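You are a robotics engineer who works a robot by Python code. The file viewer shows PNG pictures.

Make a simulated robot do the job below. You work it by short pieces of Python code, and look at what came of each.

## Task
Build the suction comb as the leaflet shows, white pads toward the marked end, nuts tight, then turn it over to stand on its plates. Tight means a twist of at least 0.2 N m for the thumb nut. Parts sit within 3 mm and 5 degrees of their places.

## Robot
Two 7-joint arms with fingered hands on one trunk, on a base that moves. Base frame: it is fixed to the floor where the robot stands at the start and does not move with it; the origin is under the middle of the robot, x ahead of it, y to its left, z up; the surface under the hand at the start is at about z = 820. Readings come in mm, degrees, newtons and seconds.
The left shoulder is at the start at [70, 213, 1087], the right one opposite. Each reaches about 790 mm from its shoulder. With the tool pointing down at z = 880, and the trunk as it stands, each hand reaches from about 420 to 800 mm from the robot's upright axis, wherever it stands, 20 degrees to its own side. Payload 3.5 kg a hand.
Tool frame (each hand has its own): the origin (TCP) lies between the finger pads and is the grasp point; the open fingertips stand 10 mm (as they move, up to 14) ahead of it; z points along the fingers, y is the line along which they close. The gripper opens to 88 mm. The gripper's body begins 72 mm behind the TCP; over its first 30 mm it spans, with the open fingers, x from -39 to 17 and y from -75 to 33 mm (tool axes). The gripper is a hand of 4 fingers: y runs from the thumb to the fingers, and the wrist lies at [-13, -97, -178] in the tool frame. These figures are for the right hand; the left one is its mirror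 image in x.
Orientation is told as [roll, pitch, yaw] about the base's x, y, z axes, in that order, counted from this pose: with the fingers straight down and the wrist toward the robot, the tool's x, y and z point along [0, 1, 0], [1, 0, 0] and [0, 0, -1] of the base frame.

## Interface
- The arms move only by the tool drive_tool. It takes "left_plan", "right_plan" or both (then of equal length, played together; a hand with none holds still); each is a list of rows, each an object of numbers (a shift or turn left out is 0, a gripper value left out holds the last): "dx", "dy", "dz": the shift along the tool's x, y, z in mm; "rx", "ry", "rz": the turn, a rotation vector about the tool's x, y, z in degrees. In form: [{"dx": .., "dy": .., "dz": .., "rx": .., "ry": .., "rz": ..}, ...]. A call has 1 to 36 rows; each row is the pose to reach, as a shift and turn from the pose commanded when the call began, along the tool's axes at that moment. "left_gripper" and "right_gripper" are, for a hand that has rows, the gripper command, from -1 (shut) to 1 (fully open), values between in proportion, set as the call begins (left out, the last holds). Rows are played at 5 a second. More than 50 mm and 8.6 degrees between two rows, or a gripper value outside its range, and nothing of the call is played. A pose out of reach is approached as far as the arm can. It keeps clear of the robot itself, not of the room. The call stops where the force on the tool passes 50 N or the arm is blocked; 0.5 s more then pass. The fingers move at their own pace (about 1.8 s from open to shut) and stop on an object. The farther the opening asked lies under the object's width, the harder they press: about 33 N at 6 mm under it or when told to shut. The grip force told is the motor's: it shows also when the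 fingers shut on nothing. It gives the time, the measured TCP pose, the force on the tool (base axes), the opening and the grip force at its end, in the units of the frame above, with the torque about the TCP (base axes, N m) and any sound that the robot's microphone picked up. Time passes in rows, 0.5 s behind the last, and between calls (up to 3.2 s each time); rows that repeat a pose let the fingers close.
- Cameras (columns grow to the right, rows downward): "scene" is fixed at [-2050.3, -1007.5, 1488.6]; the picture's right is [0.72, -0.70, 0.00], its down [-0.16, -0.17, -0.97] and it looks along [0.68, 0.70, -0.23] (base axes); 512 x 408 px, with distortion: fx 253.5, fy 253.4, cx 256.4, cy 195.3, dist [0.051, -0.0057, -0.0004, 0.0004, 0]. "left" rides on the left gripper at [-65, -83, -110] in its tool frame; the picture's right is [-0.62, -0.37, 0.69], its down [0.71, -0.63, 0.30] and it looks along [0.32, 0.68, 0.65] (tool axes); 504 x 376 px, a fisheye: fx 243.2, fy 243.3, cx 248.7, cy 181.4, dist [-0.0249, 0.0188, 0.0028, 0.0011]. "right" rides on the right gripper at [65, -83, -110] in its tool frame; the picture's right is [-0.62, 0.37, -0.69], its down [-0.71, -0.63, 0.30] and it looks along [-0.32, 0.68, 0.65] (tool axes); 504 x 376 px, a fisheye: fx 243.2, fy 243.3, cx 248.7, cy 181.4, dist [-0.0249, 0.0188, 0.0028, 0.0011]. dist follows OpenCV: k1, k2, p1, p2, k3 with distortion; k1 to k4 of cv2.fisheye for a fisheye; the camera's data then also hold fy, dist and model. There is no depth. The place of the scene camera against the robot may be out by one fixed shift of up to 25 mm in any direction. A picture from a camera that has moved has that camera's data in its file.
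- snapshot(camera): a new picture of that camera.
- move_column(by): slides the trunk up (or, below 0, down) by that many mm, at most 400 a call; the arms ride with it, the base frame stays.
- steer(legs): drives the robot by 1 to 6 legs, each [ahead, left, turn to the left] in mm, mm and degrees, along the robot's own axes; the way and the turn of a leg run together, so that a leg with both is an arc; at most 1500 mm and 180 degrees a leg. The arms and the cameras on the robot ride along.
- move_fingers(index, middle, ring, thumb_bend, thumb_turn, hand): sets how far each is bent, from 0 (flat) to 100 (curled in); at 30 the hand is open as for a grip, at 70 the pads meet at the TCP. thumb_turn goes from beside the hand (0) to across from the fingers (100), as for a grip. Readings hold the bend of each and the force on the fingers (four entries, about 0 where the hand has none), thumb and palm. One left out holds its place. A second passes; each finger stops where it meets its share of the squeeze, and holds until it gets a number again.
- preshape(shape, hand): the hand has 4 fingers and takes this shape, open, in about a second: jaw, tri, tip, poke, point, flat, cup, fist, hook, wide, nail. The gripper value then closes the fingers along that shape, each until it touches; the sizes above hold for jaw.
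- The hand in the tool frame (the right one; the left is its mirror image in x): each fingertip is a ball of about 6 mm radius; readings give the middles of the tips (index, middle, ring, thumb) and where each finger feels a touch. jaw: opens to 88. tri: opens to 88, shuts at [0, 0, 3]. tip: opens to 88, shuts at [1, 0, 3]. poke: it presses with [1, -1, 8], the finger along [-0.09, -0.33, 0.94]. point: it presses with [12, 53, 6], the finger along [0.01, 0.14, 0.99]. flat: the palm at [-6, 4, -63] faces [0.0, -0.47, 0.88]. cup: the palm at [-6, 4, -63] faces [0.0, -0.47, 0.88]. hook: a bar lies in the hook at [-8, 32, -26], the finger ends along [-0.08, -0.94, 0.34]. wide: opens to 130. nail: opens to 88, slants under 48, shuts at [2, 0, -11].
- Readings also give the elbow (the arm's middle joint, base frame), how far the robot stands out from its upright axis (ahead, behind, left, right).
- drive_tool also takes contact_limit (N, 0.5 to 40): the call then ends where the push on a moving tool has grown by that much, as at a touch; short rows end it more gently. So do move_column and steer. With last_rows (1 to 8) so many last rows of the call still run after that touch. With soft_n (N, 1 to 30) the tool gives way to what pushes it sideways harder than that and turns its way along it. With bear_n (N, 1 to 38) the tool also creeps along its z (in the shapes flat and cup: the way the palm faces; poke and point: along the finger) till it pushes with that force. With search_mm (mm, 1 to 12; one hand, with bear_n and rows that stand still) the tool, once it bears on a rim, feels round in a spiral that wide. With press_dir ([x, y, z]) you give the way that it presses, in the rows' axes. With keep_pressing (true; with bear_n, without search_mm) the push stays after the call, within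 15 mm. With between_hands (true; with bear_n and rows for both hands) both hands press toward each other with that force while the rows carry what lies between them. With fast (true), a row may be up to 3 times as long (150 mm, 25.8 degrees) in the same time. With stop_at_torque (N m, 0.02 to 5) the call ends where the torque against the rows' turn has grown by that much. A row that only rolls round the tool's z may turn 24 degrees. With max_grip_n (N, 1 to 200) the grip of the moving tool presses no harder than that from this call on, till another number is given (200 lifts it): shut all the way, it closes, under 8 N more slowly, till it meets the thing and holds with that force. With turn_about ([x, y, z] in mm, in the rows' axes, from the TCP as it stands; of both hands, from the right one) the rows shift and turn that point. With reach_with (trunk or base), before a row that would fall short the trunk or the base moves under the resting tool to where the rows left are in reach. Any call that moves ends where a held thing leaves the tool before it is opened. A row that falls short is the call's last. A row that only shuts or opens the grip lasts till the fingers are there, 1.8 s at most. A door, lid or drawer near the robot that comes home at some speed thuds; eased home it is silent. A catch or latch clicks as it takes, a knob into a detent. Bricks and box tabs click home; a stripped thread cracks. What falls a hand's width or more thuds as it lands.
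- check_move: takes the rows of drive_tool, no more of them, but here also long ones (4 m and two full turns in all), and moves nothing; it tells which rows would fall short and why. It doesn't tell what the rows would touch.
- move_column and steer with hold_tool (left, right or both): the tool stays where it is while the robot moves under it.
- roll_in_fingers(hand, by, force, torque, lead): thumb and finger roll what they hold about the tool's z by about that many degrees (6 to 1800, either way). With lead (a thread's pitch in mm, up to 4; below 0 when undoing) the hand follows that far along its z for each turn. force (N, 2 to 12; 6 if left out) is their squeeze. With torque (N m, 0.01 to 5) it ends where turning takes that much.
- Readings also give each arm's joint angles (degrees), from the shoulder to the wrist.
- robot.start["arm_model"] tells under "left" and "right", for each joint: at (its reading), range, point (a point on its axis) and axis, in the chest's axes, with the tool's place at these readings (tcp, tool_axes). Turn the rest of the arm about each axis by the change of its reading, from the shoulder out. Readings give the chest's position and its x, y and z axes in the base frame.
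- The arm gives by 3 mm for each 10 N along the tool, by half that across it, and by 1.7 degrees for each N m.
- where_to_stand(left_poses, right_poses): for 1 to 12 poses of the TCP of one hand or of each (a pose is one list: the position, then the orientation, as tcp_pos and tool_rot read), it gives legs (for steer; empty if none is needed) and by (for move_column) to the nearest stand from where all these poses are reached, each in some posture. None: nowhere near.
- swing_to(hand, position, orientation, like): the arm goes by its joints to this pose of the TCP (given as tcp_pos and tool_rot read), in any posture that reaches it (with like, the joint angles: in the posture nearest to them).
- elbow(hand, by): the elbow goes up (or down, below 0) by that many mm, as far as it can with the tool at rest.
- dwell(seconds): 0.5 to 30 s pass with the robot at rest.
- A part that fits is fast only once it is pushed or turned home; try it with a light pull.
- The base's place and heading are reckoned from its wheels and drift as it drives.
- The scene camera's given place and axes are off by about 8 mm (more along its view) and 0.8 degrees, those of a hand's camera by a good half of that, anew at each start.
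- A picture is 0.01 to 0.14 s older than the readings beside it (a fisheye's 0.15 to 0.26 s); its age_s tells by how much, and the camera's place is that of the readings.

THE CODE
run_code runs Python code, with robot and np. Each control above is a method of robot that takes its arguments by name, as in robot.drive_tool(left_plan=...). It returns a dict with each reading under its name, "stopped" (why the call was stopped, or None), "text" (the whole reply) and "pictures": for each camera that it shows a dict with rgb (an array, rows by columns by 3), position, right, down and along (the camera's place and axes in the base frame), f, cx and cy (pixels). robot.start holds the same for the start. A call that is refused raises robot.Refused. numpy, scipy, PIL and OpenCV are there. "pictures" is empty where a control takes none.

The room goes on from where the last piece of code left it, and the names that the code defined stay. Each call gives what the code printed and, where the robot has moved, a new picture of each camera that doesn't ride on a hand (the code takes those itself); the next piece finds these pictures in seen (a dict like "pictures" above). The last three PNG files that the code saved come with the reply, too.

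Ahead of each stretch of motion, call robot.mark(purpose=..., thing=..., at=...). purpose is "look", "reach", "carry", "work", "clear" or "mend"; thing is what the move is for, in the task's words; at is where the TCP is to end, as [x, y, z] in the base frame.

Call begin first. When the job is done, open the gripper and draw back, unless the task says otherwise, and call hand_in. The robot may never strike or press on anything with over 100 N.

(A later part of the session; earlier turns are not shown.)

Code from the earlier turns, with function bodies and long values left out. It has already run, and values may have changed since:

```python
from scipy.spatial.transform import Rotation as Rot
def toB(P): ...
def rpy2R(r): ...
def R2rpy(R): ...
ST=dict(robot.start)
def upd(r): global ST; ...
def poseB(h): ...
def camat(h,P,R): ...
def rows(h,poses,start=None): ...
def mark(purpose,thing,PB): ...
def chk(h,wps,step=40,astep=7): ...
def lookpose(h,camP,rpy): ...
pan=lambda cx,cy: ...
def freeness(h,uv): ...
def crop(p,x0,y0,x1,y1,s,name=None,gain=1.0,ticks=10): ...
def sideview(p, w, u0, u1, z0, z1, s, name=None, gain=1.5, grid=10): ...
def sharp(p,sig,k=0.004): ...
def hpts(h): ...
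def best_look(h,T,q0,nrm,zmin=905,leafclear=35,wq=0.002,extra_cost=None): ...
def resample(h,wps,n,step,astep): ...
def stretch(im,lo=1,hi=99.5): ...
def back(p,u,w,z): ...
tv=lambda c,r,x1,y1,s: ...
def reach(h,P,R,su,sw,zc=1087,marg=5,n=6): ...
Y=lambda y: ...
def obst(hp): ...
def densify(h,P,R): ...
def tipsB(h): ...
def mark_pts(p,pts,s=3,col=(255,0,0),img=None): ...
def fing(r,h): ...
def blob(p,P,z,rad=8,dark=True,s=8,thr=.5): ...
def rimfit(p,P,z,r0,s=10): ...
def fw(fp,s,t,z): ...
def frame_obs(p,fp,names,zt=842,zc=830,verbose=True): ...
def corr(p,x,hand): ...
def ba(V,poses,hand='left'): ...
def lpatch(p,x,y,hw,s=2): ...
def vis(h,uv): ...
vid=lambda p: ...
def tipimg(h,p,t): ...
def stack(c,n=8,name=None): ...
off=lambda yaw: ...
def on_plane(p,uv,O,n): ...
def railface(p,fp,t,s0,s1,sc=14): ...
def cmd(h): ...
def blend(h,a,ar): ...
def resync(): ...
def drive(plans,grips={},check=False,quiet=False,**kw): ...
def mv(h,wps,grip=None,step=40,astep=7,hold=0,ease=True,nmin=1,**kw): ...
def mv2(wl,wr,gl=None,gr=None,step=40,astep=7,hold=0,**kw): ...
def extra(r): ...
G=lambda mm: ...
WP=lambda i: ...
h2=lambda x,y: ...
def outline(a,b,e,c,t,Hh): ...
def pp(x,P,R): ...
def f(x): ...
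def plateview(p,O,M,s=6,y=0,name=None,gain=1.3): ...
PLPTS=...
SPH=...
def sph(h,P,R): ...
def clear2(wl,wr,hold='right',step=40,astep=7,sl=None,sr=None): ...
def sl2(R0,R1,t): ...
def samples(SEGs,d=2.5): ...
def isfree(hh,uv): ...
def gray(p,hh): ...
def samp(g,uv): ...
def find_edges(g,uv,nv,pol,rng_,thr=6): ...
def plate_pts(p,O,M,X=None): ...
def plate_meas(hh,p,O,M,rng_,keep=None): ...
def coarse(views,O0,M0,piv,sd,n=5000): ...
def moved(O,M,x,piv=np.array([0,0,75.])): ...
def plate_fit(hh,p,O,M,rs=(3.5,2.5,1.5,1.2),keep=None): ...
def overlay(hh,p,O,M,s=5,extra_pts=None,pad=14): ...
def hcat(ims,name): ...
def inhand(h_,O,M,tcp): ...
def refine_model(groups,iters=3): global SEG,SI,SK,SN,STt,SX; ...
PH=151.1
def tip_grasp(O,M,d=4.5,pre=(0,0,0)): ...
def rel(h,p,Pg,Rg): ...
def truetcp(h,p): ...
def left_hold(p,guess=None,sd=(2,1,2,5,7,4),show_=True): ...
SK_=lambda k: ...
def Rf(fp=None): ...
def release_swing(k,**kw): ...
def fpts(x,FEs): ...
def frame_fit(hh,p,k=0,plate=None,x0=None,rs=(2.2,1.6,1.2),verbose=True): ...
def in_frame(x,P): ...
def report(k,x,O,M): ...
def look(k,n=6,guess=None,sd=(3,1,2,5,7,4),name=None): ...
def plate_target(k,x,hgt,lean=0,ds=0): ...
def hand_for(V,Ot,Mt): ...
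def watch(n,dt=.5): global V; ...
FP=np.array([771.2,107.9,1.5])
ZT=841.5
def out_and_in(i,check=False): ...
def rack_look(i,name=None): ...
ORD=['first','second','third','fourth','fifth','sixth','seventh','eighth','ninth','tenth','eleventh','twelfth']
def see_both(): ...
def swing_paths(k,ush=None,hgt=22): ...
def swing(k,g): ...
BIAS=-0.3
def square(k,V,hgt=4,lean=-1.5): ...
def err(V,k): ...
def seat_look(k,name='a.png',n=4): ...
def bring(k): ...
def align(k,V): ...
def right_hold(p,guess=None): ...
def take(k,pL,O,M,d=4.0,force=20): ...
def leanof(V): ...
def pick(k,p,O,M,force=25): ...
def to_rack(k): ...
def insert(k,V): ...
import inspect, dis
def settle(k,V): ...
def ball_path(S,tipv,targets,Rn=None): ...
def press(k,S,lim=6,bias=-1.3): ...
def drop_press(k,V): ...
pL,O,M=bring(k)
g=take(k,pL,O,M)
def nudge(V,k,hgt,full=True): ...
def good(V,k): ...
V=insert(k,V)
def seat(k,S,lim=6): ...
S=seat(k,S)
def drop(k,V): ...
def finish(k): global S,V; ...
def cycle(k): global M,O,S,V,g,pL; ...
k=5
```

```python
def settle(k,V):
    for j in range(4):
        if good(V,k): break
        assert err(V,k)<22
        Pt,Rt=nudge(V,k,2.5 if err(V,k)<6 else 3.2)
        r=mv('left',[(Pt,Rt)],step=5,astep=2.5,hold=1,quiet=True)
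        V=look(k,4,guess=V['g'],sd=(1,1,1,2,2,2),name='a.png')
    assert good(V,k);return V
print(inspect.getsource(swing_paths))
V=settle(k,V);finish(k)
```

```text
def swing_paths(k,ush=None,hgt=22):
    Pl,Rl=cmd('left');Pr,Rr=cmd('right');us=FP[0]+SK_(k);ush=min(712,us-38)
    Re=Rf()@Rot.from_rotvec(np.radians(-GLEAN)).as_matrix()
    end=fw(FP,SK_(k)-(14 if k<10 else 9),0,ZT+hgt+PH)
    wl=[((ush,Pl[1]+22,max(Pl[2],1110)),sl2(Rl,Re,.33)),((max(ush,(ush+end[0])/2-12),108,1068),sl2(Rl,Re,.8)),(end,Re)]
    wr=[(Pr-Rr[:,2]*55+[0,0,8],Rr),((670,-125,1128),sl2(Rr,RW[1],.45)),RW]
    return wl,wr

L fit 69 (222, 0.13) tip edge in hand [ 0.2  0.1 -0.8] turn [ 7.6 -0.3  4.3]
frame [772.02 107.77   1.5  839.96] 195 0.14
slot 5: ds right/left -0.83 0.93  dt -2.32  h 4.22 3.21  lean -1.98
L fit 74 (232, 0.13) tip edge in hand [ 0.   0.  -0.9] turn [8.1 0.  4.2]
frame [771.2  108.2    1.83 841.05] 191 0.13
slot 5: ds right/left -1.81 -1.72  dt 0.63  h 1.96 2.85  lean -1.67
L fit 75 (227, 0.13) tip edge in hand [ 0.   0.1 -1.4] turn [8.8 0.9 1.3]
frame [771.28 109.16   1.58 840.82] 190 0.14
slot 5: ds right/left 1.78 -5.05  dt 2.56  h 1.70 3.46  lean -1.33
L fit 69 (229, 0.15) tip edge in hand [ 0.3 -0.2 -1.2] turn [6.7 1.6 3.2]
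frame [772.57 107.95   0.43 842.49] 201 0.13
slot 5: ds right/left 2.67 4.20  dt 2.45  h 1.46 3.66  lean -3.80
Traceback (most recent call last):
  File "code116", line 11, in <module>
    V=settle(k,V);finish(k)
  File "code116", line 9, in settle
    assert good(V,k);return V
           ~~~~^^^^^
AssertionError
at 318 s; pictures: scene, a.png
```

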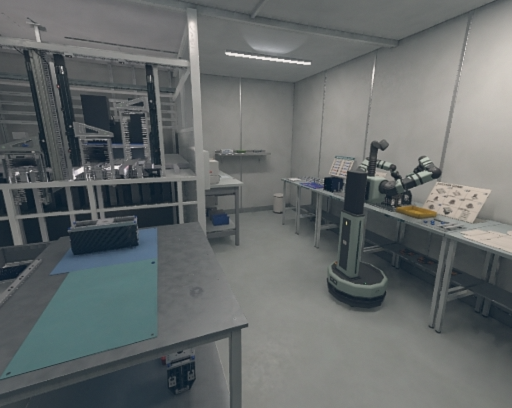

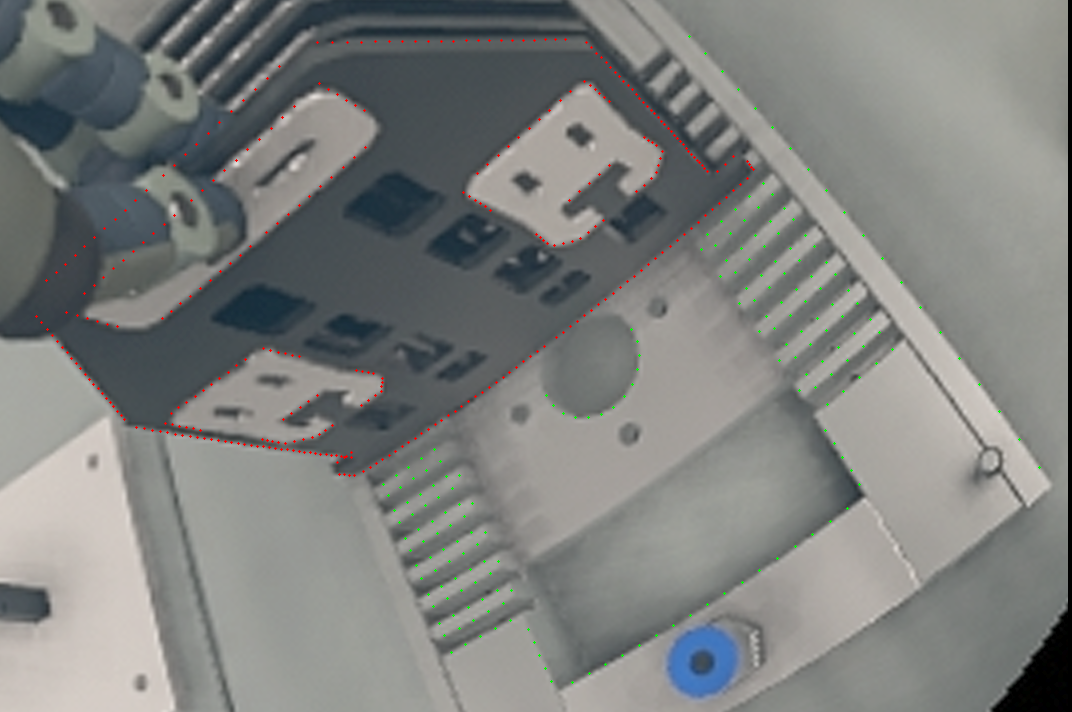

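```python
print(ST['left_finger forces'],ST['left_finger_force'],ST['left_touch'],ST['left_fingertips'],ST['left_bend'])
for j in range(2):
    V=look(k,4,guess=V['g'],sd=(1,1,1,2,2,2),name='a.png')
P,R=truetcp('left',V['p']);tips=np.array(ST['left_fingertips']);print('tips',in_frame(V['x'],P+tips[[0,1,3]]@R.T).round(1),V['e'][2].round(1))
```

```text
[5.5, 4.1, 0.0, 0.0, 9.5, 0.0] 10.2 [[-7.1, 0.9, 4.1], [8.3, 1.6, 1.7], None, [-1.5, -3.6, 2.6]] [[-6.4, 3.5, 4.1], [7.6, 5.1, 3.1], [20.5, -3.5, -55.4], [0.1, -7.2, 2.0]] [68.0, 70.0, 100.0, 70.0, 100.0]
L fit 70 (230, 0.16) tip edge in hand [ 0.3 -0.2 -1.2] turn [6.7 1.6 3.2]
frame [772.58 107.94   0.43 842.46] 201 0.12
slot 5: ds right/left 2.67 4.21  dt 2.47  h 1.48 3.67  lean -3.80
L fit 70 (229, 0.15) tip edge in hand [ 0.3 -0.2 -1.2] turn [6.7 1.6 3.2]
frame [772.58 107.94   0.43 842.44] 201 0.13
slot 5: ds right/left 2.65 4.20  dt 2.46  h 1.51 3.71  lean -3.80
tips [[  3.   -6.8 149. ]
 [  3.9   7.3 150. ]
 [ -8.1  -0.7 149. ]] [ -1.8  -0.2 153.4]
at 318 s; pictures: a.png
```

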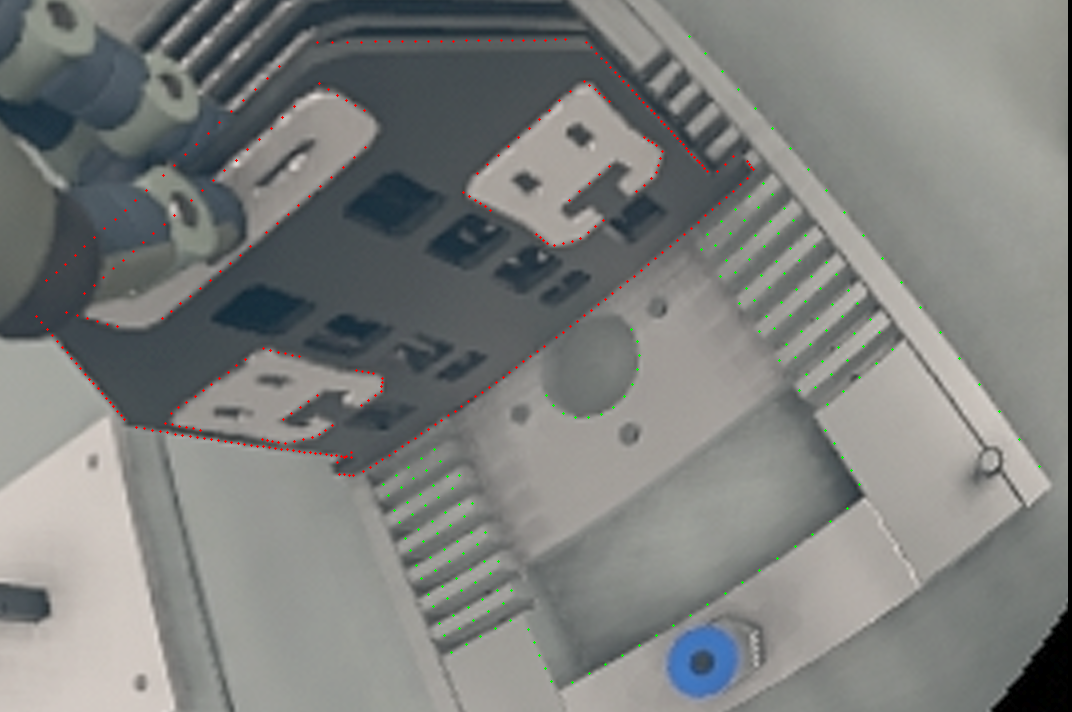

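```python
def good(V,k):
    d=V['e'][:2,0]-SK_(k);return d.max()<1.4 and d.min()>-2.1 and -2.6<V['e'][:2,1].mean()<2.0 and V['e'][:2,2].min()>0.3 and -2.9<leanof(V)<-1.3 and abs(V['e'][0,2]-V['e'][1,2])<2.2
V=settle(k,V);finish(k)
```

```text
L fit 75 (242, 0.16) tip edge in hand [ 0.1 -0.3 -1.5] turn [7.5 1.5 3.1]
frame [770.32 106.2    1.85 842.24] 191 0.13
slot 5: ds right/left -2.12 0.67  dt -0.87  h 3.11 1.75  lean -1.58
L fit 70 (231, 0.16) tip edge in hand [ 0.2 -0.4 -1.3] turn [6.7 1.5 3.1]
frame [770.5  108.43   2.02 841.4 ] 195 0.12
slot 5: ds right/left 1.05 0.96  dt -1.12  h 2.34 2.99  lean -2.53
insert False [ 0.8 -0.2 -0.5] False
L fit 71 (226, 0.15) tip edge in hand [ 0.3 -0.3 -1.1] turn [6.8 1.8 3.4]
frame [771.86 108.55   1.41 839.78] 183 0.13
slot 5: ds right/left -0.06 -0.35  dt -0.45  h -5.39 -5.39  lean -2.64
release [ 0.8  0.6 -0.3] False [[-7.6, 2.8, 3.5], [7.6, 5.1, 3.1], [20.5, -3.5, -55.4], [0.6, -16.4, 2.2]]
frame [771.46 108.46   1.35 840.83] 181 0.12
slot 5: ds right/left -0.34 -0.37  dt -0.85  h -6.46 -6.69  lean -3.22
   fit (218, 0.15)
tips [[2.4, -8.2, 141.3], [3.7, 7.1, 141.5], [-17.2, -1.3, 139.1]] top [ -4.1  -0.6 144.3]
seat stopped in row 11 (l [0.5 1.  0.4] [None, None, None, [-4.0, -18.0, 8.6]] True
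frame [770.95 109.54   1.5  841.67] 163 0.13
slot 5: ds right/left -0.35 -0.31  dt -0.35  h -10.74 -10.98  lean -0.16
   fit (266, 0.14)
tips [[23.4, -7.5, 151.1], [25.1, 7.2, 152.0], [6.8, -1.6, 146.9]] top [  4.   -0.  140.2]
DONE 5 324.3
at 324 s; pictures: scene, a.png
```

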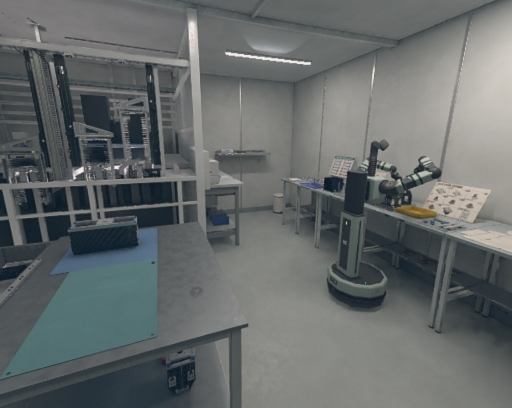

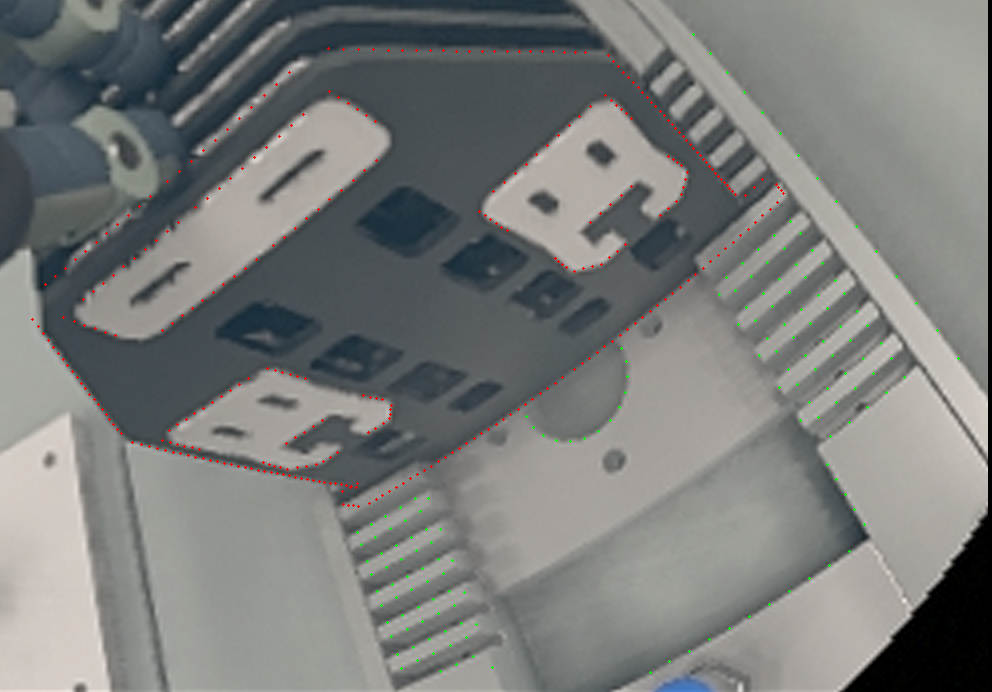

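```python
def swing(k,g):
    pl=release_swing(k);pts=[PLPTS@(a[1]@g[1]).T+a[0]+a[1]@g[0] for a in pl['left']]
    cl=[(np.linalg.norm(q[:,None]-sph('right',*b)[0][None],axis=2)-SPH[:,3][None]).min() for q,b in zip(pts,pl['right'])]
    fs=[in_frame(np.r_[FP,ZT],q) for q in pts];gap=[min([SK_(k-1)-2.5-a[0] for a in q if a[2]<150]+[99]) for q in fs];rk=[min([a[0]-635 for a in q if a[2]<985]+[99]) for q in pts]
    print('swing: right hand',round(min(cl[4:])),'stack',round(min(gap)),'rack',round(min(rk)),'lowest',round(min(q[:,2].min() for q in pts)))
    assert min(cl[4:])>15 and min(gap)>2 and min(rk)>15 and drive(pl,check=True)
    mark('carry',f'the {ORD[k]} plate',pl['left'][-1][0])
    r=drive(pl,{'right':G(14)},quiet=True);assert not r['stopped'],r['stopped']
    return look(k,3,guess=g,sd=(2,1,1.5,5,7,4),name='a.png')
k=6;cycle(k)
```

```text
every row is in reach
rack 5 42 [563.9 104.1 979.6] expected 105.4
right grip 24.8 [[7.4, 0.7, 3.7], [-6.0, 1.2, 3.0], None, [-0.2, -2.1, 2.1]] [ 0.2 -0.4 -0.5]
bring 25 clear of left 84 17 lowest 1001
every row is in reach
R fit 94 (278, 0.13) [ 2.4 -1.6 -7.2] [ 8.4 -6.7 -2.6]
left sees (304, 0.22) [-6.8 -5.4 29.3] [-3.1  1.4  2.1] differs from right by [ 1.3 -0.2  1.3]
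  last correction (245, 0.17) [0.7 0.4 1.6] [0.  0.  0.3]
L fit 81 (280, 0.15) tip edge in hand [-0.  -0.3 -2.8] turn [-0.2  0.4  0.5]
left grip 20.3 [11.8, 9.1, 0.0, 0.0, 20.8, 0.0] 341.6
swing: right hand 42 stack 11 rack 88 lowest 866
every row is in reach
L fit 55 (240, 0.18) tip edge in hand [ 1.1 -0.2 -2.7] turn [ 4.  -4.5 14.7]
frame [771.43 107.74   1.42 841.64] 140 0.11
slot 6: ds right/left -32.37 -1.94  dt -9.71  h 29.73 21.54  lean 0.49
L fit 68 (211, 0.14) tip edge in hand [ 1.2  0.5 -2. ] turn [ 6.4 -1.3  4.2]
frame [772.2  109.24   1.55 840.61] 151 0.14
slot 6: ds right/left 4.32 -17.31  dt 5.84  h 1.34 6.16  lean 0.67
L fit 71 (214, 0.14) tip edge in hand [ 0.4  0.4 -2.1] turn [ 6.4 -0.2  1.4]
frame [770.36 108.96   1.17 842.05] 168 0.14
slot 6: ds right/left 4.65 -2.60  dt 1.93  h 1.47 3.45  lean -2.06
L fit 70 (216, 0.17) tip edge in hand [ 0.4  0.5 -2.1] turn [ 6.9 -0.3  1.3]
frame [770.31 107.47   1.02 840.97] 165 0.15
slot 6: ds right/left -1.46 -2.45  dt 0.77  h 3.31 3.19  lean -1.65
L fit 73 (218, 0.16) tip edge in hand [ 0.4  0.3 -2.4] turn [ 6.7 -0.1  1.2]
frame [771.99 106.63   1.48 841.89] 173 0.14
slot 6: ds right/left 0.21 1.33  dt -0.64  h 2.67 2.66  lean -2.35
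insert True [0.1 0.1 0.8] False
L fit 70 (254, 0.14) tip edge in hand [ 0.8  0.  -2.8] turn [ 5.7 -1.8 -1.3]
frame [771.91 107.93   1.59 841.11] 170 0.12
slot 6: ds right/left 4.51 -0.17  dt -5.27  h 2.36 -1.88  lean -3.25
Traceback (most recent call last):
  File "code119", line 11, in <module>
    k=6;cycle(k)
        ~~~~~^^^
  File "code115", line 16, in cycle
    g=take(k,pL,O,M);V=swing(k,g);V=square(k,V,4.5,-2.1);V=settle(k,V);finish(k)
                                                                       ~~~~~~^^^
  File "code115", line 9, in finish
    V=insert(k,V);S=drop(k,V)
                    ~~~~^^^^^
  File "code115", line 3, in drop
    assert V['e'][:2,2].max()<-0.9 and np.abs(V['e'][:2,0]-SK_(k)).max()<1.8,'not in the slot'
           ^^^^^^^^^^^^^^^^^^^^^^^^^^^^^^^^^^^^^^^^^^^^^^^^^^^^^^^^^^^^^^^^^
AssertionError: not in the slot
at 356 s; pictures: scene, a.png
```

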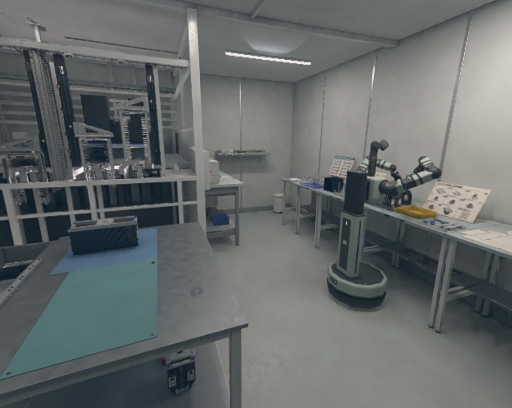

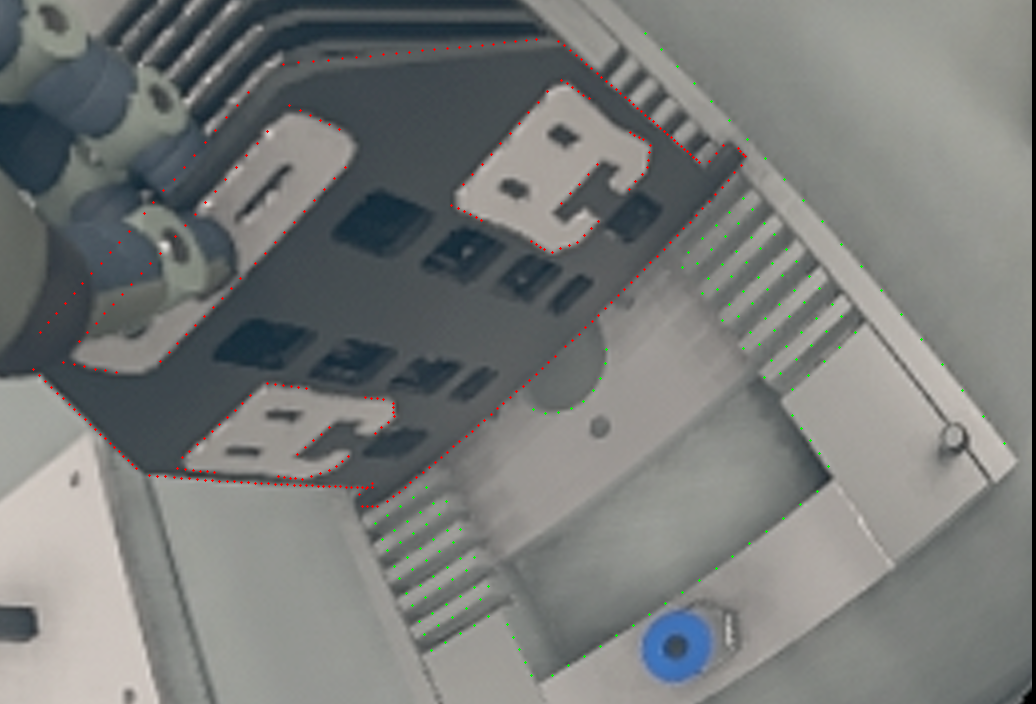

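```python
def settle(k,V):
    for j in range(4):
        if good(V,k): break
        assert err(V,k)<26
        Pt,Rt=nudge(V,k,2.8 if err(V,k)<6 else 3.5);t0=ST['time_s']
        r=mv('left',[(Pt,Rt)],step=5,astep=2.5,hold=3,quiet=True);print('  took',round(r['time_s']-t0,1))
        V=look(k,4,guess=V['g'],sd=(1,1,1,2,2,3),name='a.png')
    assert good(V,k);return V
def good(V,k):
    d=V['e'][:2,0]-SK_(k);return d.max()<1.0 and d.min()>-1.7 and -2.0<V['e'][:2,1].mean()<1.4 and V['e'][:2,2].min()>0.3 and -2.9<leanof(V)<-1.3 and abs(V['e'][0,2]-V['e'][1,2])<2.2
Pt,Rt=nudge(V,k,3.0);P,R=cmd('left');print((Pt-P).round(1),np.degrees(Rot.from_matrix(Rt@R.T).as_rotvec()).round(1))
mark('mend','the seventh plate',Pt)
r=mv('left',[(P+[0,0,3],R),(Pt,Rt)],step=3,astep=1.5,hold=3,quiet=True)
V=look(k,4,guess=V['g'],sd=(1,1,1,2,3,2),name='a.png')
V=settle(k,V);finish(k)
```

```text
[-0.   0.   2.9] [ 2.   1.  -2.2]
L fit 71 (218, 0.13) tip edge in hand [ 1.2 -0.1 -2.4] turn [ 4.8 -0.3 -4.7]
frame [771.36 106.79   1.62 841.86] 169 0.14
slot 6: ds right/left 5.51 -2.33  dt 3.18  h 1.83 4.09  lean -3.31
  took 1.0
L fit 67 (217, 0.15) tip edge in hand [ 1.5 -0.3 -2.1] turn [ 3.  -0.2 -3.7]
frame [770.55 108.28   1.49 841.29] 174 0.13
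slot 6: ds right/left 3.27 6.10  dt 1.73  h 1.90 3.21  lean -4.00
  took 0.9
L fit 70 (249, 0.17) tip edge in hand [ 1.1 -0.5 -2.5] turn [ 2.8  0.  -1.8]
frame [769.65 109.22   1.53 841.23] 163 0.13
slot 6: ds right/left -2.03 1.35  dt -1.29  h 3.46 3.26  lean -2.61
  took 0.9
L fit 68 (241, 0.17) tip edge in hand [ 1.  -0.8 -2.8] turn [ 2.6 -0.2 -1.8]
frame [771.93 108.26   1.56 841.41] 168 0.11
slot 6: ds right/left -0.16 0.17  dt -0.71  h 3.84 3.69  lean -2.33
insert False [-1.8  0.4  1.1] False
L fit 70 (236, 0.15) tip edge in hand [ 1.  -1.  -2.8] turn [ 2.5 -0.2 -1.9]
frame [771.07 109.36   1.57 839.51] 154 0.12
slot 6: ds right/left -0.75 -0.54  dt -0.62  h -4.08 -4.38  lean -2.52
release [ 1.  -0.6  1.2] False [[-7.7, 5.1, 3.8], [8.0, 3.8, 2.1], [20.8, -2.9, -55.7], [0.2, -15.9, 2.2]]
frame [770.57 109.53   1.55 840.05] 154 0.12
slot 6: ds right/left -0.40 -0.37  dt -0.33  h -6.45 -6.17  lean -3.35
   fit (232, 0.14)
tips [[-5.7, -9.3, 139.6], [-6.6, 6.4, 141.2], [-26.4, -0.7, 139.4]] top [-14.   -0.7 144.5]
seat stopped in row 11 (l [0.3 0.6 3.2] [None, None, None, [-2.2, -18.0, 10.2]] True
frame [771.96 109.39   1.57 841.04] 148 0.1
slot 6: ds right/left -0.45 -0.29  dt -0.61  h -10.75 -11.17  lean -0.17
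   fit (268, 0.15)
tips [[14.3, -8.4, 152.7], [13.3, 7.3, 153.0], [-5.2, -0.4, 147.7]] top [ -5.6  -0.1 140.1]
DONE 6 365.4
at 365 s; pictures: scene, a.png
```

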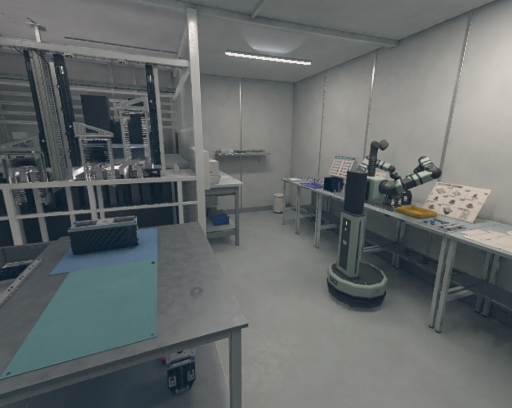

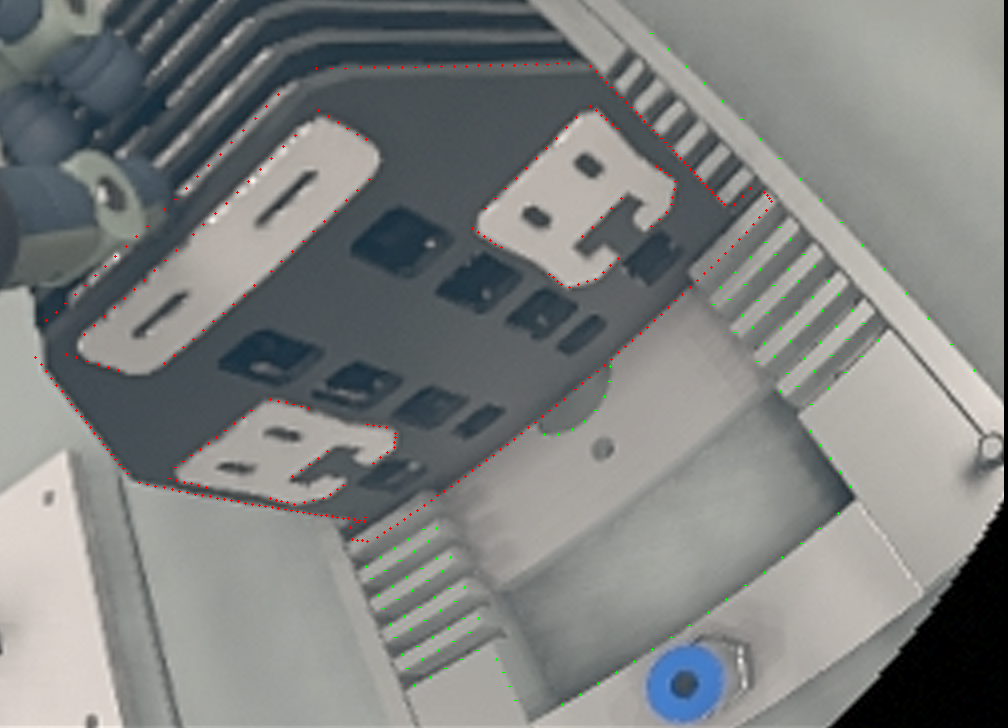

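```python
def swing(k,g):
    pl=release_swing(k);pts=[PLPTS@(a[1]@g[1]).T+a[0]+a[1]@g[0] for a in pl['left']]
    cl=[(np.linalg.norm(q[:,None]-sph('right',*b)[0][None],axis=2)-SPH[:,3][None]).min() for q,b in zip(pts,pl['right'])]
    fs=[in_frame(np.r_[FP,ZT],q) for q in pts];gap=[min([SK_(k-1)-2.5-a[0] for a in q if a[2]<150]+[99]) for q in fs];rk=[min([a[0]-635 for a in q if a[2]<985]+[99]) for q in pts]
    print('swing: right hand',round(min(cl[4:])),'stack',round(min(gap)),'rack',round(min(rk)),'lowest',round(min(q[:,2].min() for q in pts)))
    assert min(cl[4:])>15 and min(gap)>2 and min(rk)>15 and drive(pl,check=True)
    mark('carry',f'the {ORD[k]} plate',pl['left'][-1][0])
    ang=np.array([np.degrees(np.arccos(-a[1][2,2])) for a in pl['left']]);j=int(np.argmax(ang<30))+1
    r=drive({h:v[:j] for h,v in pl.items()},{'right':G(14)},quiet=True);assert not r['stopped'],r['stopped']
    r=drive({h:v[j:]+[v[-1]] for h,v in pl.items()},max_grip_n=9,quiet=True);assert not r['stopped'],r['stopped'];print('rows',j,len(ang)-j+1,r['left_finger forces'])
    return look(k,3,guess=g,sd=(2,1,1.5,5,7,6),name='a.png')
def square(k,V,hgt=4,lean=-1.5):
    Pt,Rt=hand_for(V,*plate_target(k,V['x'],hgt,lean,BIAS))
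    mark('carry',f'the {ORD[k]} plate',Pt-[0,0,8])
    r=mv('left',[(Pt,Rt)],step=8,astep=2.5,hold=3,quiet=True);assert not r['stopped']
    return look(k,4,guess=V['g'],sd=(1,1,1,3,2,4),name='a.png')
k=7;cycle(k)
```

```text
every row is in reach
rack 4 36 [562.8  82.5 977.9] expected 83.4
right grip 24.5 [[7.4, 2.3, 2.4], [-8.8, 1.2, 2.8], None, [-0.9, -1.1, 1.9]] [ 0.1 -0.1  0. ]
bring 25 clear of left 69 17 lowest 1001
every row is in reach
R fit 98 (289, 0.16) [ 0.3  1.1 -8.2] [ 9.8 -5.9 -0.4]
left sees (317, 0.19) [-8.9 -6.6 29.6] [-4.2  2.  -0.1] differs from right by [-1.5 -2.4  1.6]
  last correction (246, 0.17) [0.4 1.6 0.9] [0.7 0.4 3.3]
L fit 79 (276, 0.17) tip edge in hand [-0.1 -1.3 -0.6] turn [-0.4 -0.2  0.8]
left grip 19.9 [11.4, 8.0, 0.1, 0.0, 19.2, 0.0] 384.0
swing: right hand 40 stack 11 rack 86 lowest 864
every row is in reach
rows 16 8 [6.4, 3.7, 0.0, 0.0, 10.2, 0.1]
L fit 56 (244, 0.19) tip edge in hand [ 0.3 -2.1  0.2] turn [ 3.8 -1.7 14.4]
frame [772.21 107.48   1.53 841.34] 113 0.12
slot 7: ds right/left -30.50 -0.55  dt -3.99  h 22.25 20.30  lean -0.17
L fit 63 (233, 0.18) tip edge in hand [-0.1 -1.3  1. ] turn [ 3.8 -1.6 10.7]
frame [771.95 107.81   1.53 842.93] 139 0.16
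slot 7: ds right/left 5.04 -2.90  dt -1.46  h 3.93 3.14  lean -2.31
  took 1.2
L fit 67 (221, 0.2) tip edge in hand [-0.2 -1.3  1. ] turn [ 3.8 -1.5 10.6]
frame [771.47 106.49   1.51 840.81] 135 0.13
slot 7: ds right/left -0.34 -0.25  dt -0.32  h 3.10 2.96  lean -2.25
insert True [0.1 1.4 0.5] False
L fit 66 (225, 0.17) tip edge in hand [-0.7 -1.7  0. ] turn [ 3.4 -2.3  9.4]
frame [771.75 109.03   1.43 840.63] 138 0.14
slot 7: ds right/left 1.49 -1.00  dt -2.48  h 1.42 -0.45  lean -2.80
Traceback (most recent call last):
  File "code121", line 18, in <module>
    k=7;cycle(k)
        ~~~~~^^^
  File "code115", line 16, in cycle
    g=take(k,pL,O,M);V=swing(k,g);V=square(k,V,4.5,-2.1);V=settle(k,V);finish(k)
                                                                       ~~~~~~^^^
  File "code115", line 9, in finish
    V=insert(k,V);S=drop(k,V)
                    ~~~~^^^^^
  File "code115", line 3, in drop
    assert V['e'][:2,2].max()<-0.9 and np.abs(V['e'][:2,0]-SK_(k)).max()<1.8,'not in the slot'
           ^^^^^^^^^^^^^^^^^^^^^^^^^^^^^^^^^^^^^^^^^^^^^^^^^^^^^^^^^^^^^^^^^
AssertionError: not in the slot
at 396 s; pictures: scene, a.png
```

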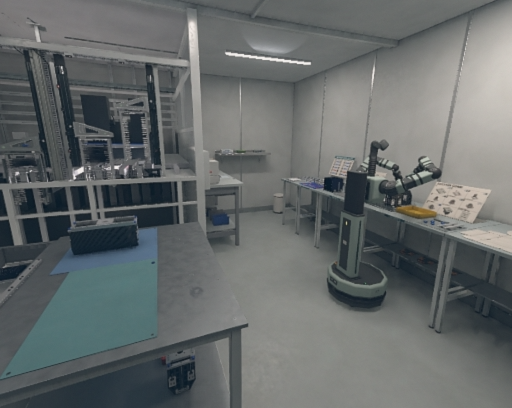

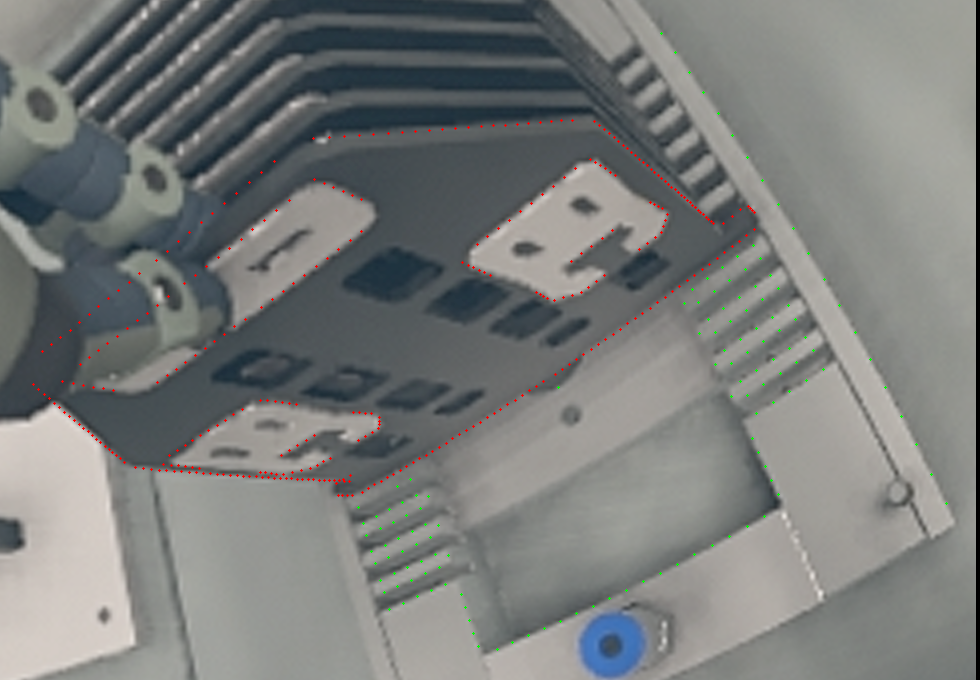

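```python
def reinsert(k,V):
    ln_=float(np.clip(leanof(V),-2.6,-1.9));Ot,Mt=plate_target(k,V['x'],0.8,ln_,-.5);Pt,Rt=hand_for(V,Ot+Rf()[:,0]*-.3,Mt)
    P,R=cmd('left');print('shift',(Pt-P).round(1),np.degrees(Rot.from_matrix(Rt@R.T).as_rotvec()).round(1))
    mark('work',f'the {ORD[k]} plate',Pt-[0,0,6])
    ps=[(Pt,Rt),(Pt-[0,0,1.5],Rt),(Pt-[0,0,3.5],Rt),(Pt-[0,0,5.5],Rt),(Pt-[0,0,5.5],Rt)]
    r=drive({'left':ps},contact_limit=2.5,quiet=True);print('insert',bool(r['stopped']),toB(r['left_wrist_force']).round(1),'snap' in r['text'])
    V=look(k,4,guess=V['g'],sd=(1,1,1,2,2,2),name='a.png');V['snap']='snap' in r['text'];return V
V=reinsert(k,V)
```

```text
shift [-0.2 -0.1  0.4] [ 0.9  0.2 -1.2]
insert True [-0.1  0.4  0.3] False
L fit 67 (235, 0.17) tip edge in hand [-0.6 -1.6  0.3] turn [ 3.9 -1.8  8.8]
frame [772.45 108.14   1.46 839.63] 133 0.12
slot 7: ds right/left -0.05 -1.62  dt 1.81  h -1.18 0.30  lean -2.00
at 398 s; pictures: scene, a.png
```

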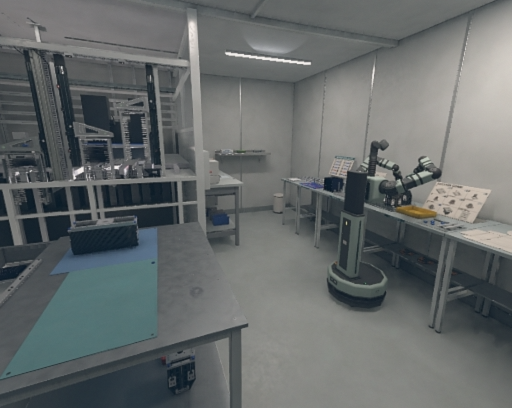

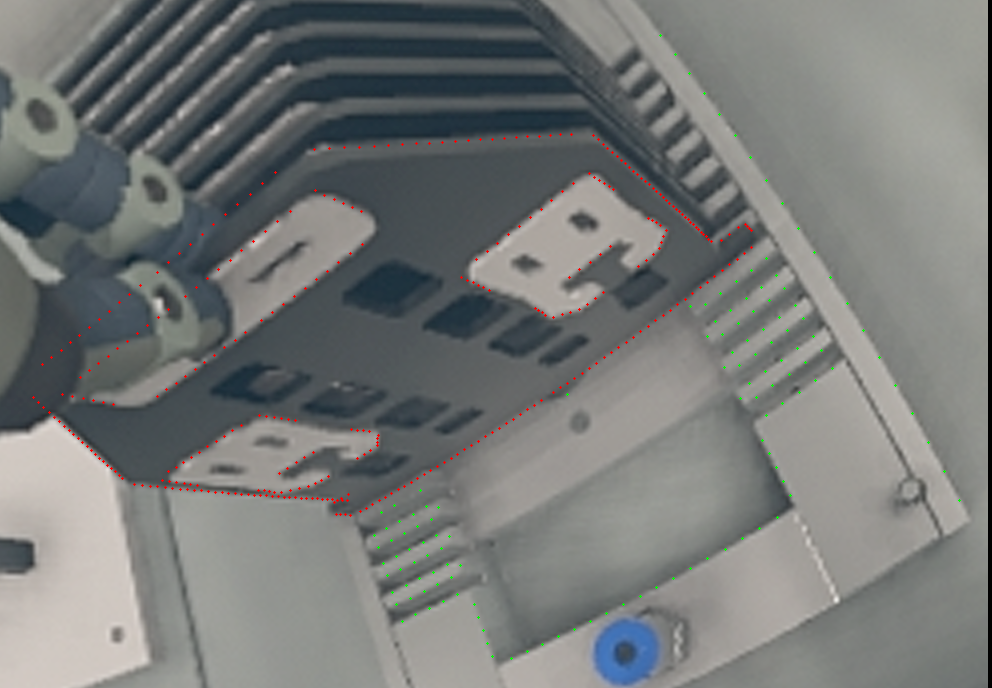

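```python
def reinsert(k,V,over=.5,hgt=.5):
    ln_=float(np.clip(leanof(V),-2.6,-1.9));Ot,Mt=plate_target(k,V['x'],hgt,ln_,-.3)
    d=V['e'][:2,0];tw=(d[1]-d[0])/120;c=Ot+Mt@[0,1.5,0];Rz=Rot.from_rotvec([0,0,tw*over]).as_matrix();Mt=Rz@Mt;Ot=c-Mt@[0,1.5,0]
    Pt,Rt=hand_for(V,Ot+Rf()[:,0]*-.3,Mt)
    P,R=cmd('left');print('shift',(Pt-P).round(1),np.degrees(Rot.from_matrix(Rt@R.T).as_rotvec()).round(1))
    mark('work',f'the {ORD[k]} plate',Pt-[0,0,6])
    ps=[(Pt,Rt),(Pt-[0,0,.7],Rt),(Pt-[0,0,2],Rt),(Pt-[0,0,3.5],Rt),(Pt-[0,0,5.5],Rt),(Pt-[0,0,5.5],Rt)]
    r=drive({'left':ps},contact_limit=2.5,quiet=True);print('insert',bool(r['stopped']),toB(r['left_wrist_force']).round(1),'snap' in r['text'])
    V=look(k,4,guess=V['g'],sd=(1,1,1,2,2,2),name='a.png');V['snap']='snap' in r['text'];return V
V=reinsert(k,V)
```

```text
shift [ 0.6 -0.1  0.9] [-0.7 -0.  -1.1]
insert False [ 0.  -0.9 -0.3] False
L fit 67 (230, 0.2) tip edge in hand [-0.8 -1.8  0.1] turn [ 3.6 -1.3  8.2]
frame [771.5  108.51   1.46 840.5 ] 132 0.13
slot 7: ds right/left -0.13 -0.43  dt 0.02  h -4.31 -3.56  lean -2.38
at 399 s; pictures: scene, a.png
```

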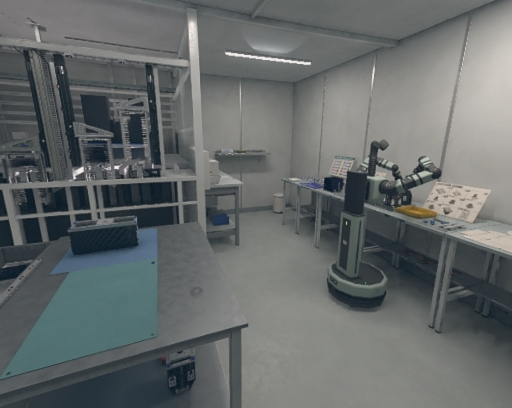

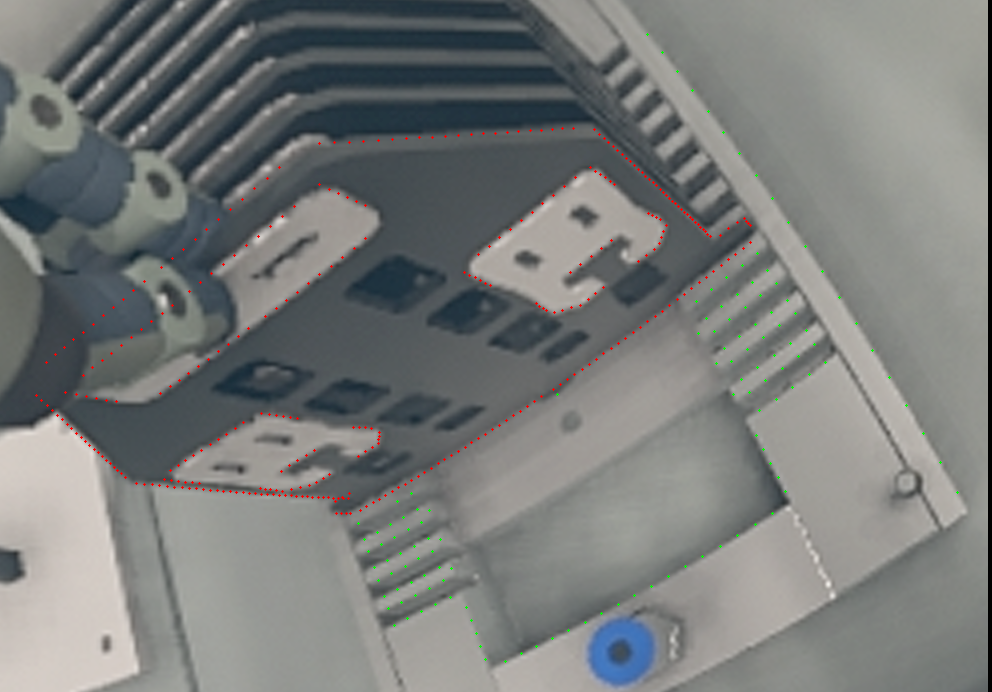

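```python
def inslot(V,k): return V['e'][:2,2].max()<-1.5 and np.abs(V['e'][:2,0]-SK_(k)).max()<1.8
def finish(k,first=True):
    global V,S
    if first: V=insert(k,V)
    for j in range(2):
        if inslot(V,k): break
        assert err(V,k)<3.2 and V['e'][:2,2].min()>-3
        V=reinsert(k,V)
    assert inslot(V,k)
    S=drop(k,V)
    assert S['e'][:2,2].max()<-4.5 and -5<leanof(S)<1.5
    if not S['snap']: S=seat(k,S)
    assert S['snap'];print('DONE',k,ST['time_s'])
finish(k,False)
def take(k,pL,O,M,d=4.6,force=20):
    Pg,Rg=tip_grasp(O,M,d);Pt,Rt=rel('left',pL,Pg,Rg);P,R=cmd('left')
    mark('reach',f'the {ORD[k]} plate',Pt)
    r=mv('left',([(Pt-Rt[:,2]*13,Rt)] if (Pt-P)@Rt[:,2]>18 else [])+[(Pt,Rt)],step=9,astep=3.5,hold=2,quiet=True)
    assert not r['stopped'] and np.linalg.norm(r['left_wrist_force'])<3.5,r['left_wrist_force']
    p=stack('left',3);P,R=truetcp('left',p);O,M,sc=coarse([('left',p)],O,M,np.array([0,1.5,9.]),[2,2,1.5,3,3,3]);O,M,q=plate_fit('left',p,O,M)
    Pg,Rg=tip_grasp(O,M,d);Pt,Rt=rel('left',p,Pg,Rg);P,R=cmd('left');dl=R.T@(Pt-P);rv=np.degrees(Rot.from_matrix(R.T@Rt).as_rotvec());print('  last correction',q,dl.round(1),rv.round(1))
    assert np.abs(dl).max()<18 and abs(dl[2])<4 and q[1]<.25
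    small=abs(dl[2])<.6 and abs(dl[0])<3 and abs(dl[1])<3
    r=mv('left',[(P,R)] if small else [(Pt,Rt)],grip=-1,hold=1 if small else 4,max_grip_n=force,quiet=True,step=6,astep=3)
    if r['left_finger_force']<force*.7: r=mv('left',[cmd('left')],grip=-1,hold=1,quiet=True)
    p=stack('left',3);O,M=left_hold(p,sd=(4,1,2,3,3,3));P,R=truetcp('left',p);tip=R.T@(O+M@[0,1.5,PH]-P)
    print('left grip',r['left_finger_force'],r['left_finger forces'],r['time_s'])
    assert -4<tip[2]<0.6 and r['left_finger forces'][0]>4 and r['left_finger forces'][1]>4
    return (R.T@(O-P),R.T@M)
k=8;cycle(k)
```

```text
release [ 0.4 -0.5  0.2] False [[-7.6, 2.1, 4.3], [7.3, 4.7, 3.2], [21.6, -3.1, -55.5], [-1.7, -17.5, 2.6]]
frame [771.02 108.6    1.41 841.06] 126 0.13
slot 7: ds right/left -0.44 -0.38  dt -0.81  h -5.83 -5.47  lean -3.70
   fit (221, 0.19)
tips [[-15.1, -7.2, 142.9], [-14.9, 7.9, 144.5], [-35.5, -4.2, 142.6]] top [-24.5  -1.3 145.1]
seat stopped in row 10 (l [-1.8  0.5  3.1] [None, None, None, [-3.1, -19.7, 10.1]] True
frame [770.31 108.43   1.54 840.99] 120 0.12
slot 7: ds right/left -0.36 -0.26  dt -0.26  h -10.98 -11.20  lean -0.00
   fit (256, 0.15)
tips [[4.0, -6.3, 152.3], [5.0, 8.7, 154.3], [-14.9, 0.1, 147.7]] top [-14.6   0.  140. ]
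DONE 7 402.6
Traceback (most recent call last):
  File "code124", line 31, in <module>
    k=8;cycle(k)
        ~~~~~^^^
  File "code115", line 15, in cycle
    pick(k,*to_rack(k));pL,O,M=bring(k)
            ~~~~~~~^^^
  File "code98", line 14, in to_rack
    wl,wr=out_and_in(11-k);c=clear2(wl,wr,None)[0];assert c.min()>30,c
                                                          ^^^^^^^^^^
AssertionError: [ 29  28  39  56  75  95 114 130 138 138 138 138 141 145 149 151]
at 403 s; pictures: scene, a.png
```

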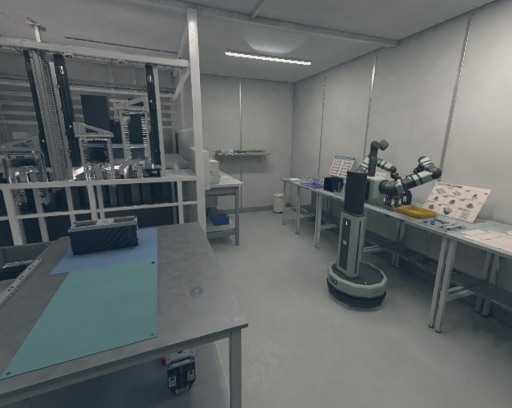

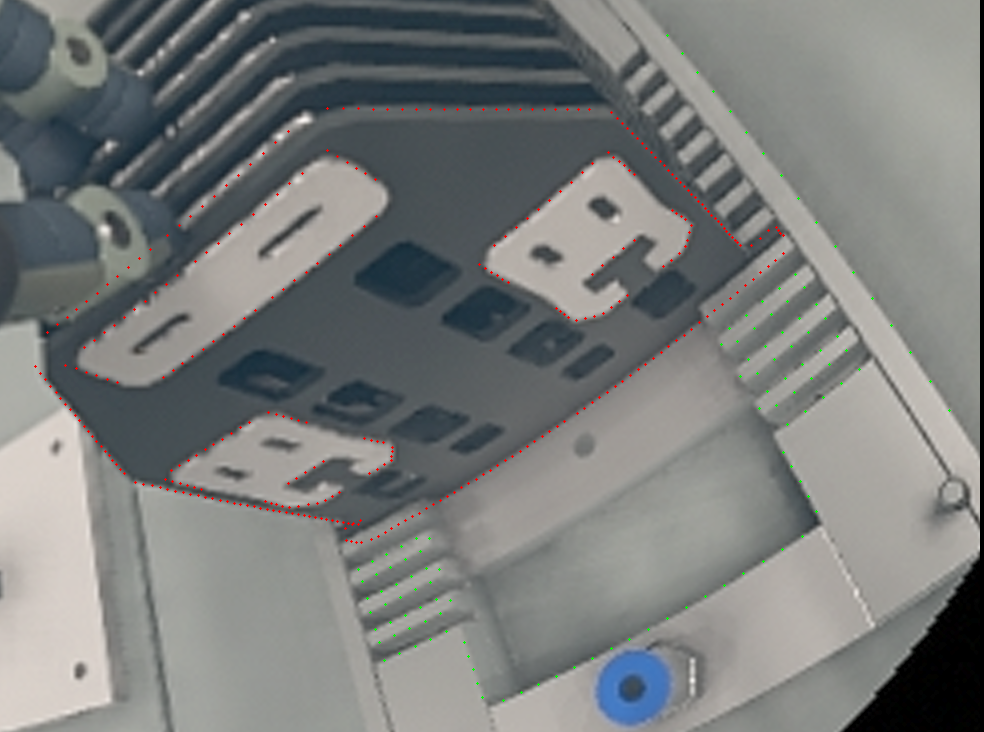

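```python
def to_rack(k):
    wl,wr=out_and_in(11-k);c=clear2(wl,wr,None)[0];assert c.min()>22,c
    assert mv2(wl,wr,check=True)
    mark('reach',f'the {ORD[k]} plate',wr[-1][0])
    r=mv2(wl,wr,gl=G(42),gr=G(10),hold=1,quiet=True);assert not r['stopped'],r['stopped']
    return rack_look(11-k)
RW=(np.array([585.,-110,1085]),Y(90));print(reach('right',*RW,196,13)[1])
k=8;cycle(k)
```

```text
0.0003950684732678728
every row is in reach
rack 3 30 [562.1  57.4 978.6] expected 61.400000000000006
right grip 25.2 [[6.3, 2.3, 3.0], [-5.9, 1.7, 2.8], None, [0.4, -0.9, 1.8]] [-0.6  0.2 -0.2]
bring 25 clear of left 62 17 lowest 1001
every row is in reach
R fit 102 (272, 0.12) [ 2.1 -2.5 -9.1] [ 4.1 -8.1  0.6]
left sees (289, 0.15) [-3.   7.4 31. ] [ 1.6  0.2 -1.8] differs from right by [1.  0.4 1.2]
  last correction (231, 0.14) [ 0.6 -1.5 -0.6] [-0.1 -0.3  0.3]
L fit 85 (272, 0.16) tip edge in hand [ 1.2 -2.9 -1.9] turn [-0.8 -0.4  1. ]
left grip 19.5 [12.5, 7.1, 0.0, 0.0, 19.4, 0.0] 420.4
swing: right hand 42 stack 12 rack 74 lowest 865
every row is in reach
rows 16 8 [7.0, 3.0, 0.0, 0.0, 9.9, 0.1]
L fit 67 (255, 0.16) tip edge in hand [ 1.3 -1.1 -1. ] turn [ 5.5 -3.6 11.3]
frame [770.29 107.55   1.54 841.18] 77 0.13
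slot 8: ds right/left -31.56 -8.11  dt -7.33  h 25.39 18.42  lean 1.84
L fit 65 (237, 0.16) tip edge in hand [ 1.5 -1.2 -0.2] turn [ 6.5 -2.2 10.4]
frame [771.32 108.05   1.47 841.6 ] 107 0.14
slot 8: ds right/left -2.59 -4.44  dt 2.87  h 2.63 4.84  lean -1.18
  took 0.9
L fit 66 (219, 0.16) tip edge in hand [ 1.3 -1.6 -0.9] turn [ 6.3 -1.3  9.6]
frame [771.12 108.41   1.65 841.25] 112 0.13
slot 8: ds right/left 0.44 -2.16  dt 3.08  h 2.54 4.63  lean -2.01
  took 0.9
L fit 67 (213, 0.15) tip edge in hand [ 1.3 -1.5 -0.8] turn [ 6.1 -1.1  9.6]
frame [771.86 108.69   1.53 842.14] 119 0.15
slot 8: ds right/left 0.23 0.77  dt -0.06  h 2.34 2.82  lean -2.19
insert False [ 0.1 -0.1 -0.3] False
L fit 67 (223, 0.17) tip edge in hand [ 1.3 -1.7 -0.8] turn [ 6.  -1.1  9.5]
frame [772.23 110.3    1.55 840.72] 111 0.17
slot 8: ds right/left -0.04 0.19  dt -0.13  h -5.00 -4.63  lean -2.26
release [ 0.5 -0.6 -0.3] False [[-7.0, 2.2, 3.5], [6.7, 4.7, 3.4], [21.0, -4.3, -55.0], [-1.0, -15.4, 2.8]]
frame [771.79 109.73   1.56 841.37] 106 0.16
slot 8: ds right/left -0.42 -0.44  dt -0.87  h -6.45 -6.66  lean -2.91
   fit (217, 0.14)
tips [[-24.1, -7.3, 142.2], [-23.9, 6.6, 142.7], [-42.3, -4.3, 140.4]] top [-31.9  -0.6 144.4]
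seat stopped in row 11 (l [1.9 0.7 3.4] [None, None, None, [-3.2, -19.0, 10.2]] True
frame [772.3  109.39   1.6  842.13] 101 0.14
slot 8: ds right/left -0.39 -0.31  dt -0.31  h -10.60 -10.62  lean -0.18
   fit (253, 0.13)
tips [[-7.6, -7.0, 153.1], [-6.5, 6.9, 154.0], [-25.3, -1.0, 148.7]] top [-24.6  -0.3 140.5]
DONE 8 437.4
at 437 s; pictures: scene, a.png
```

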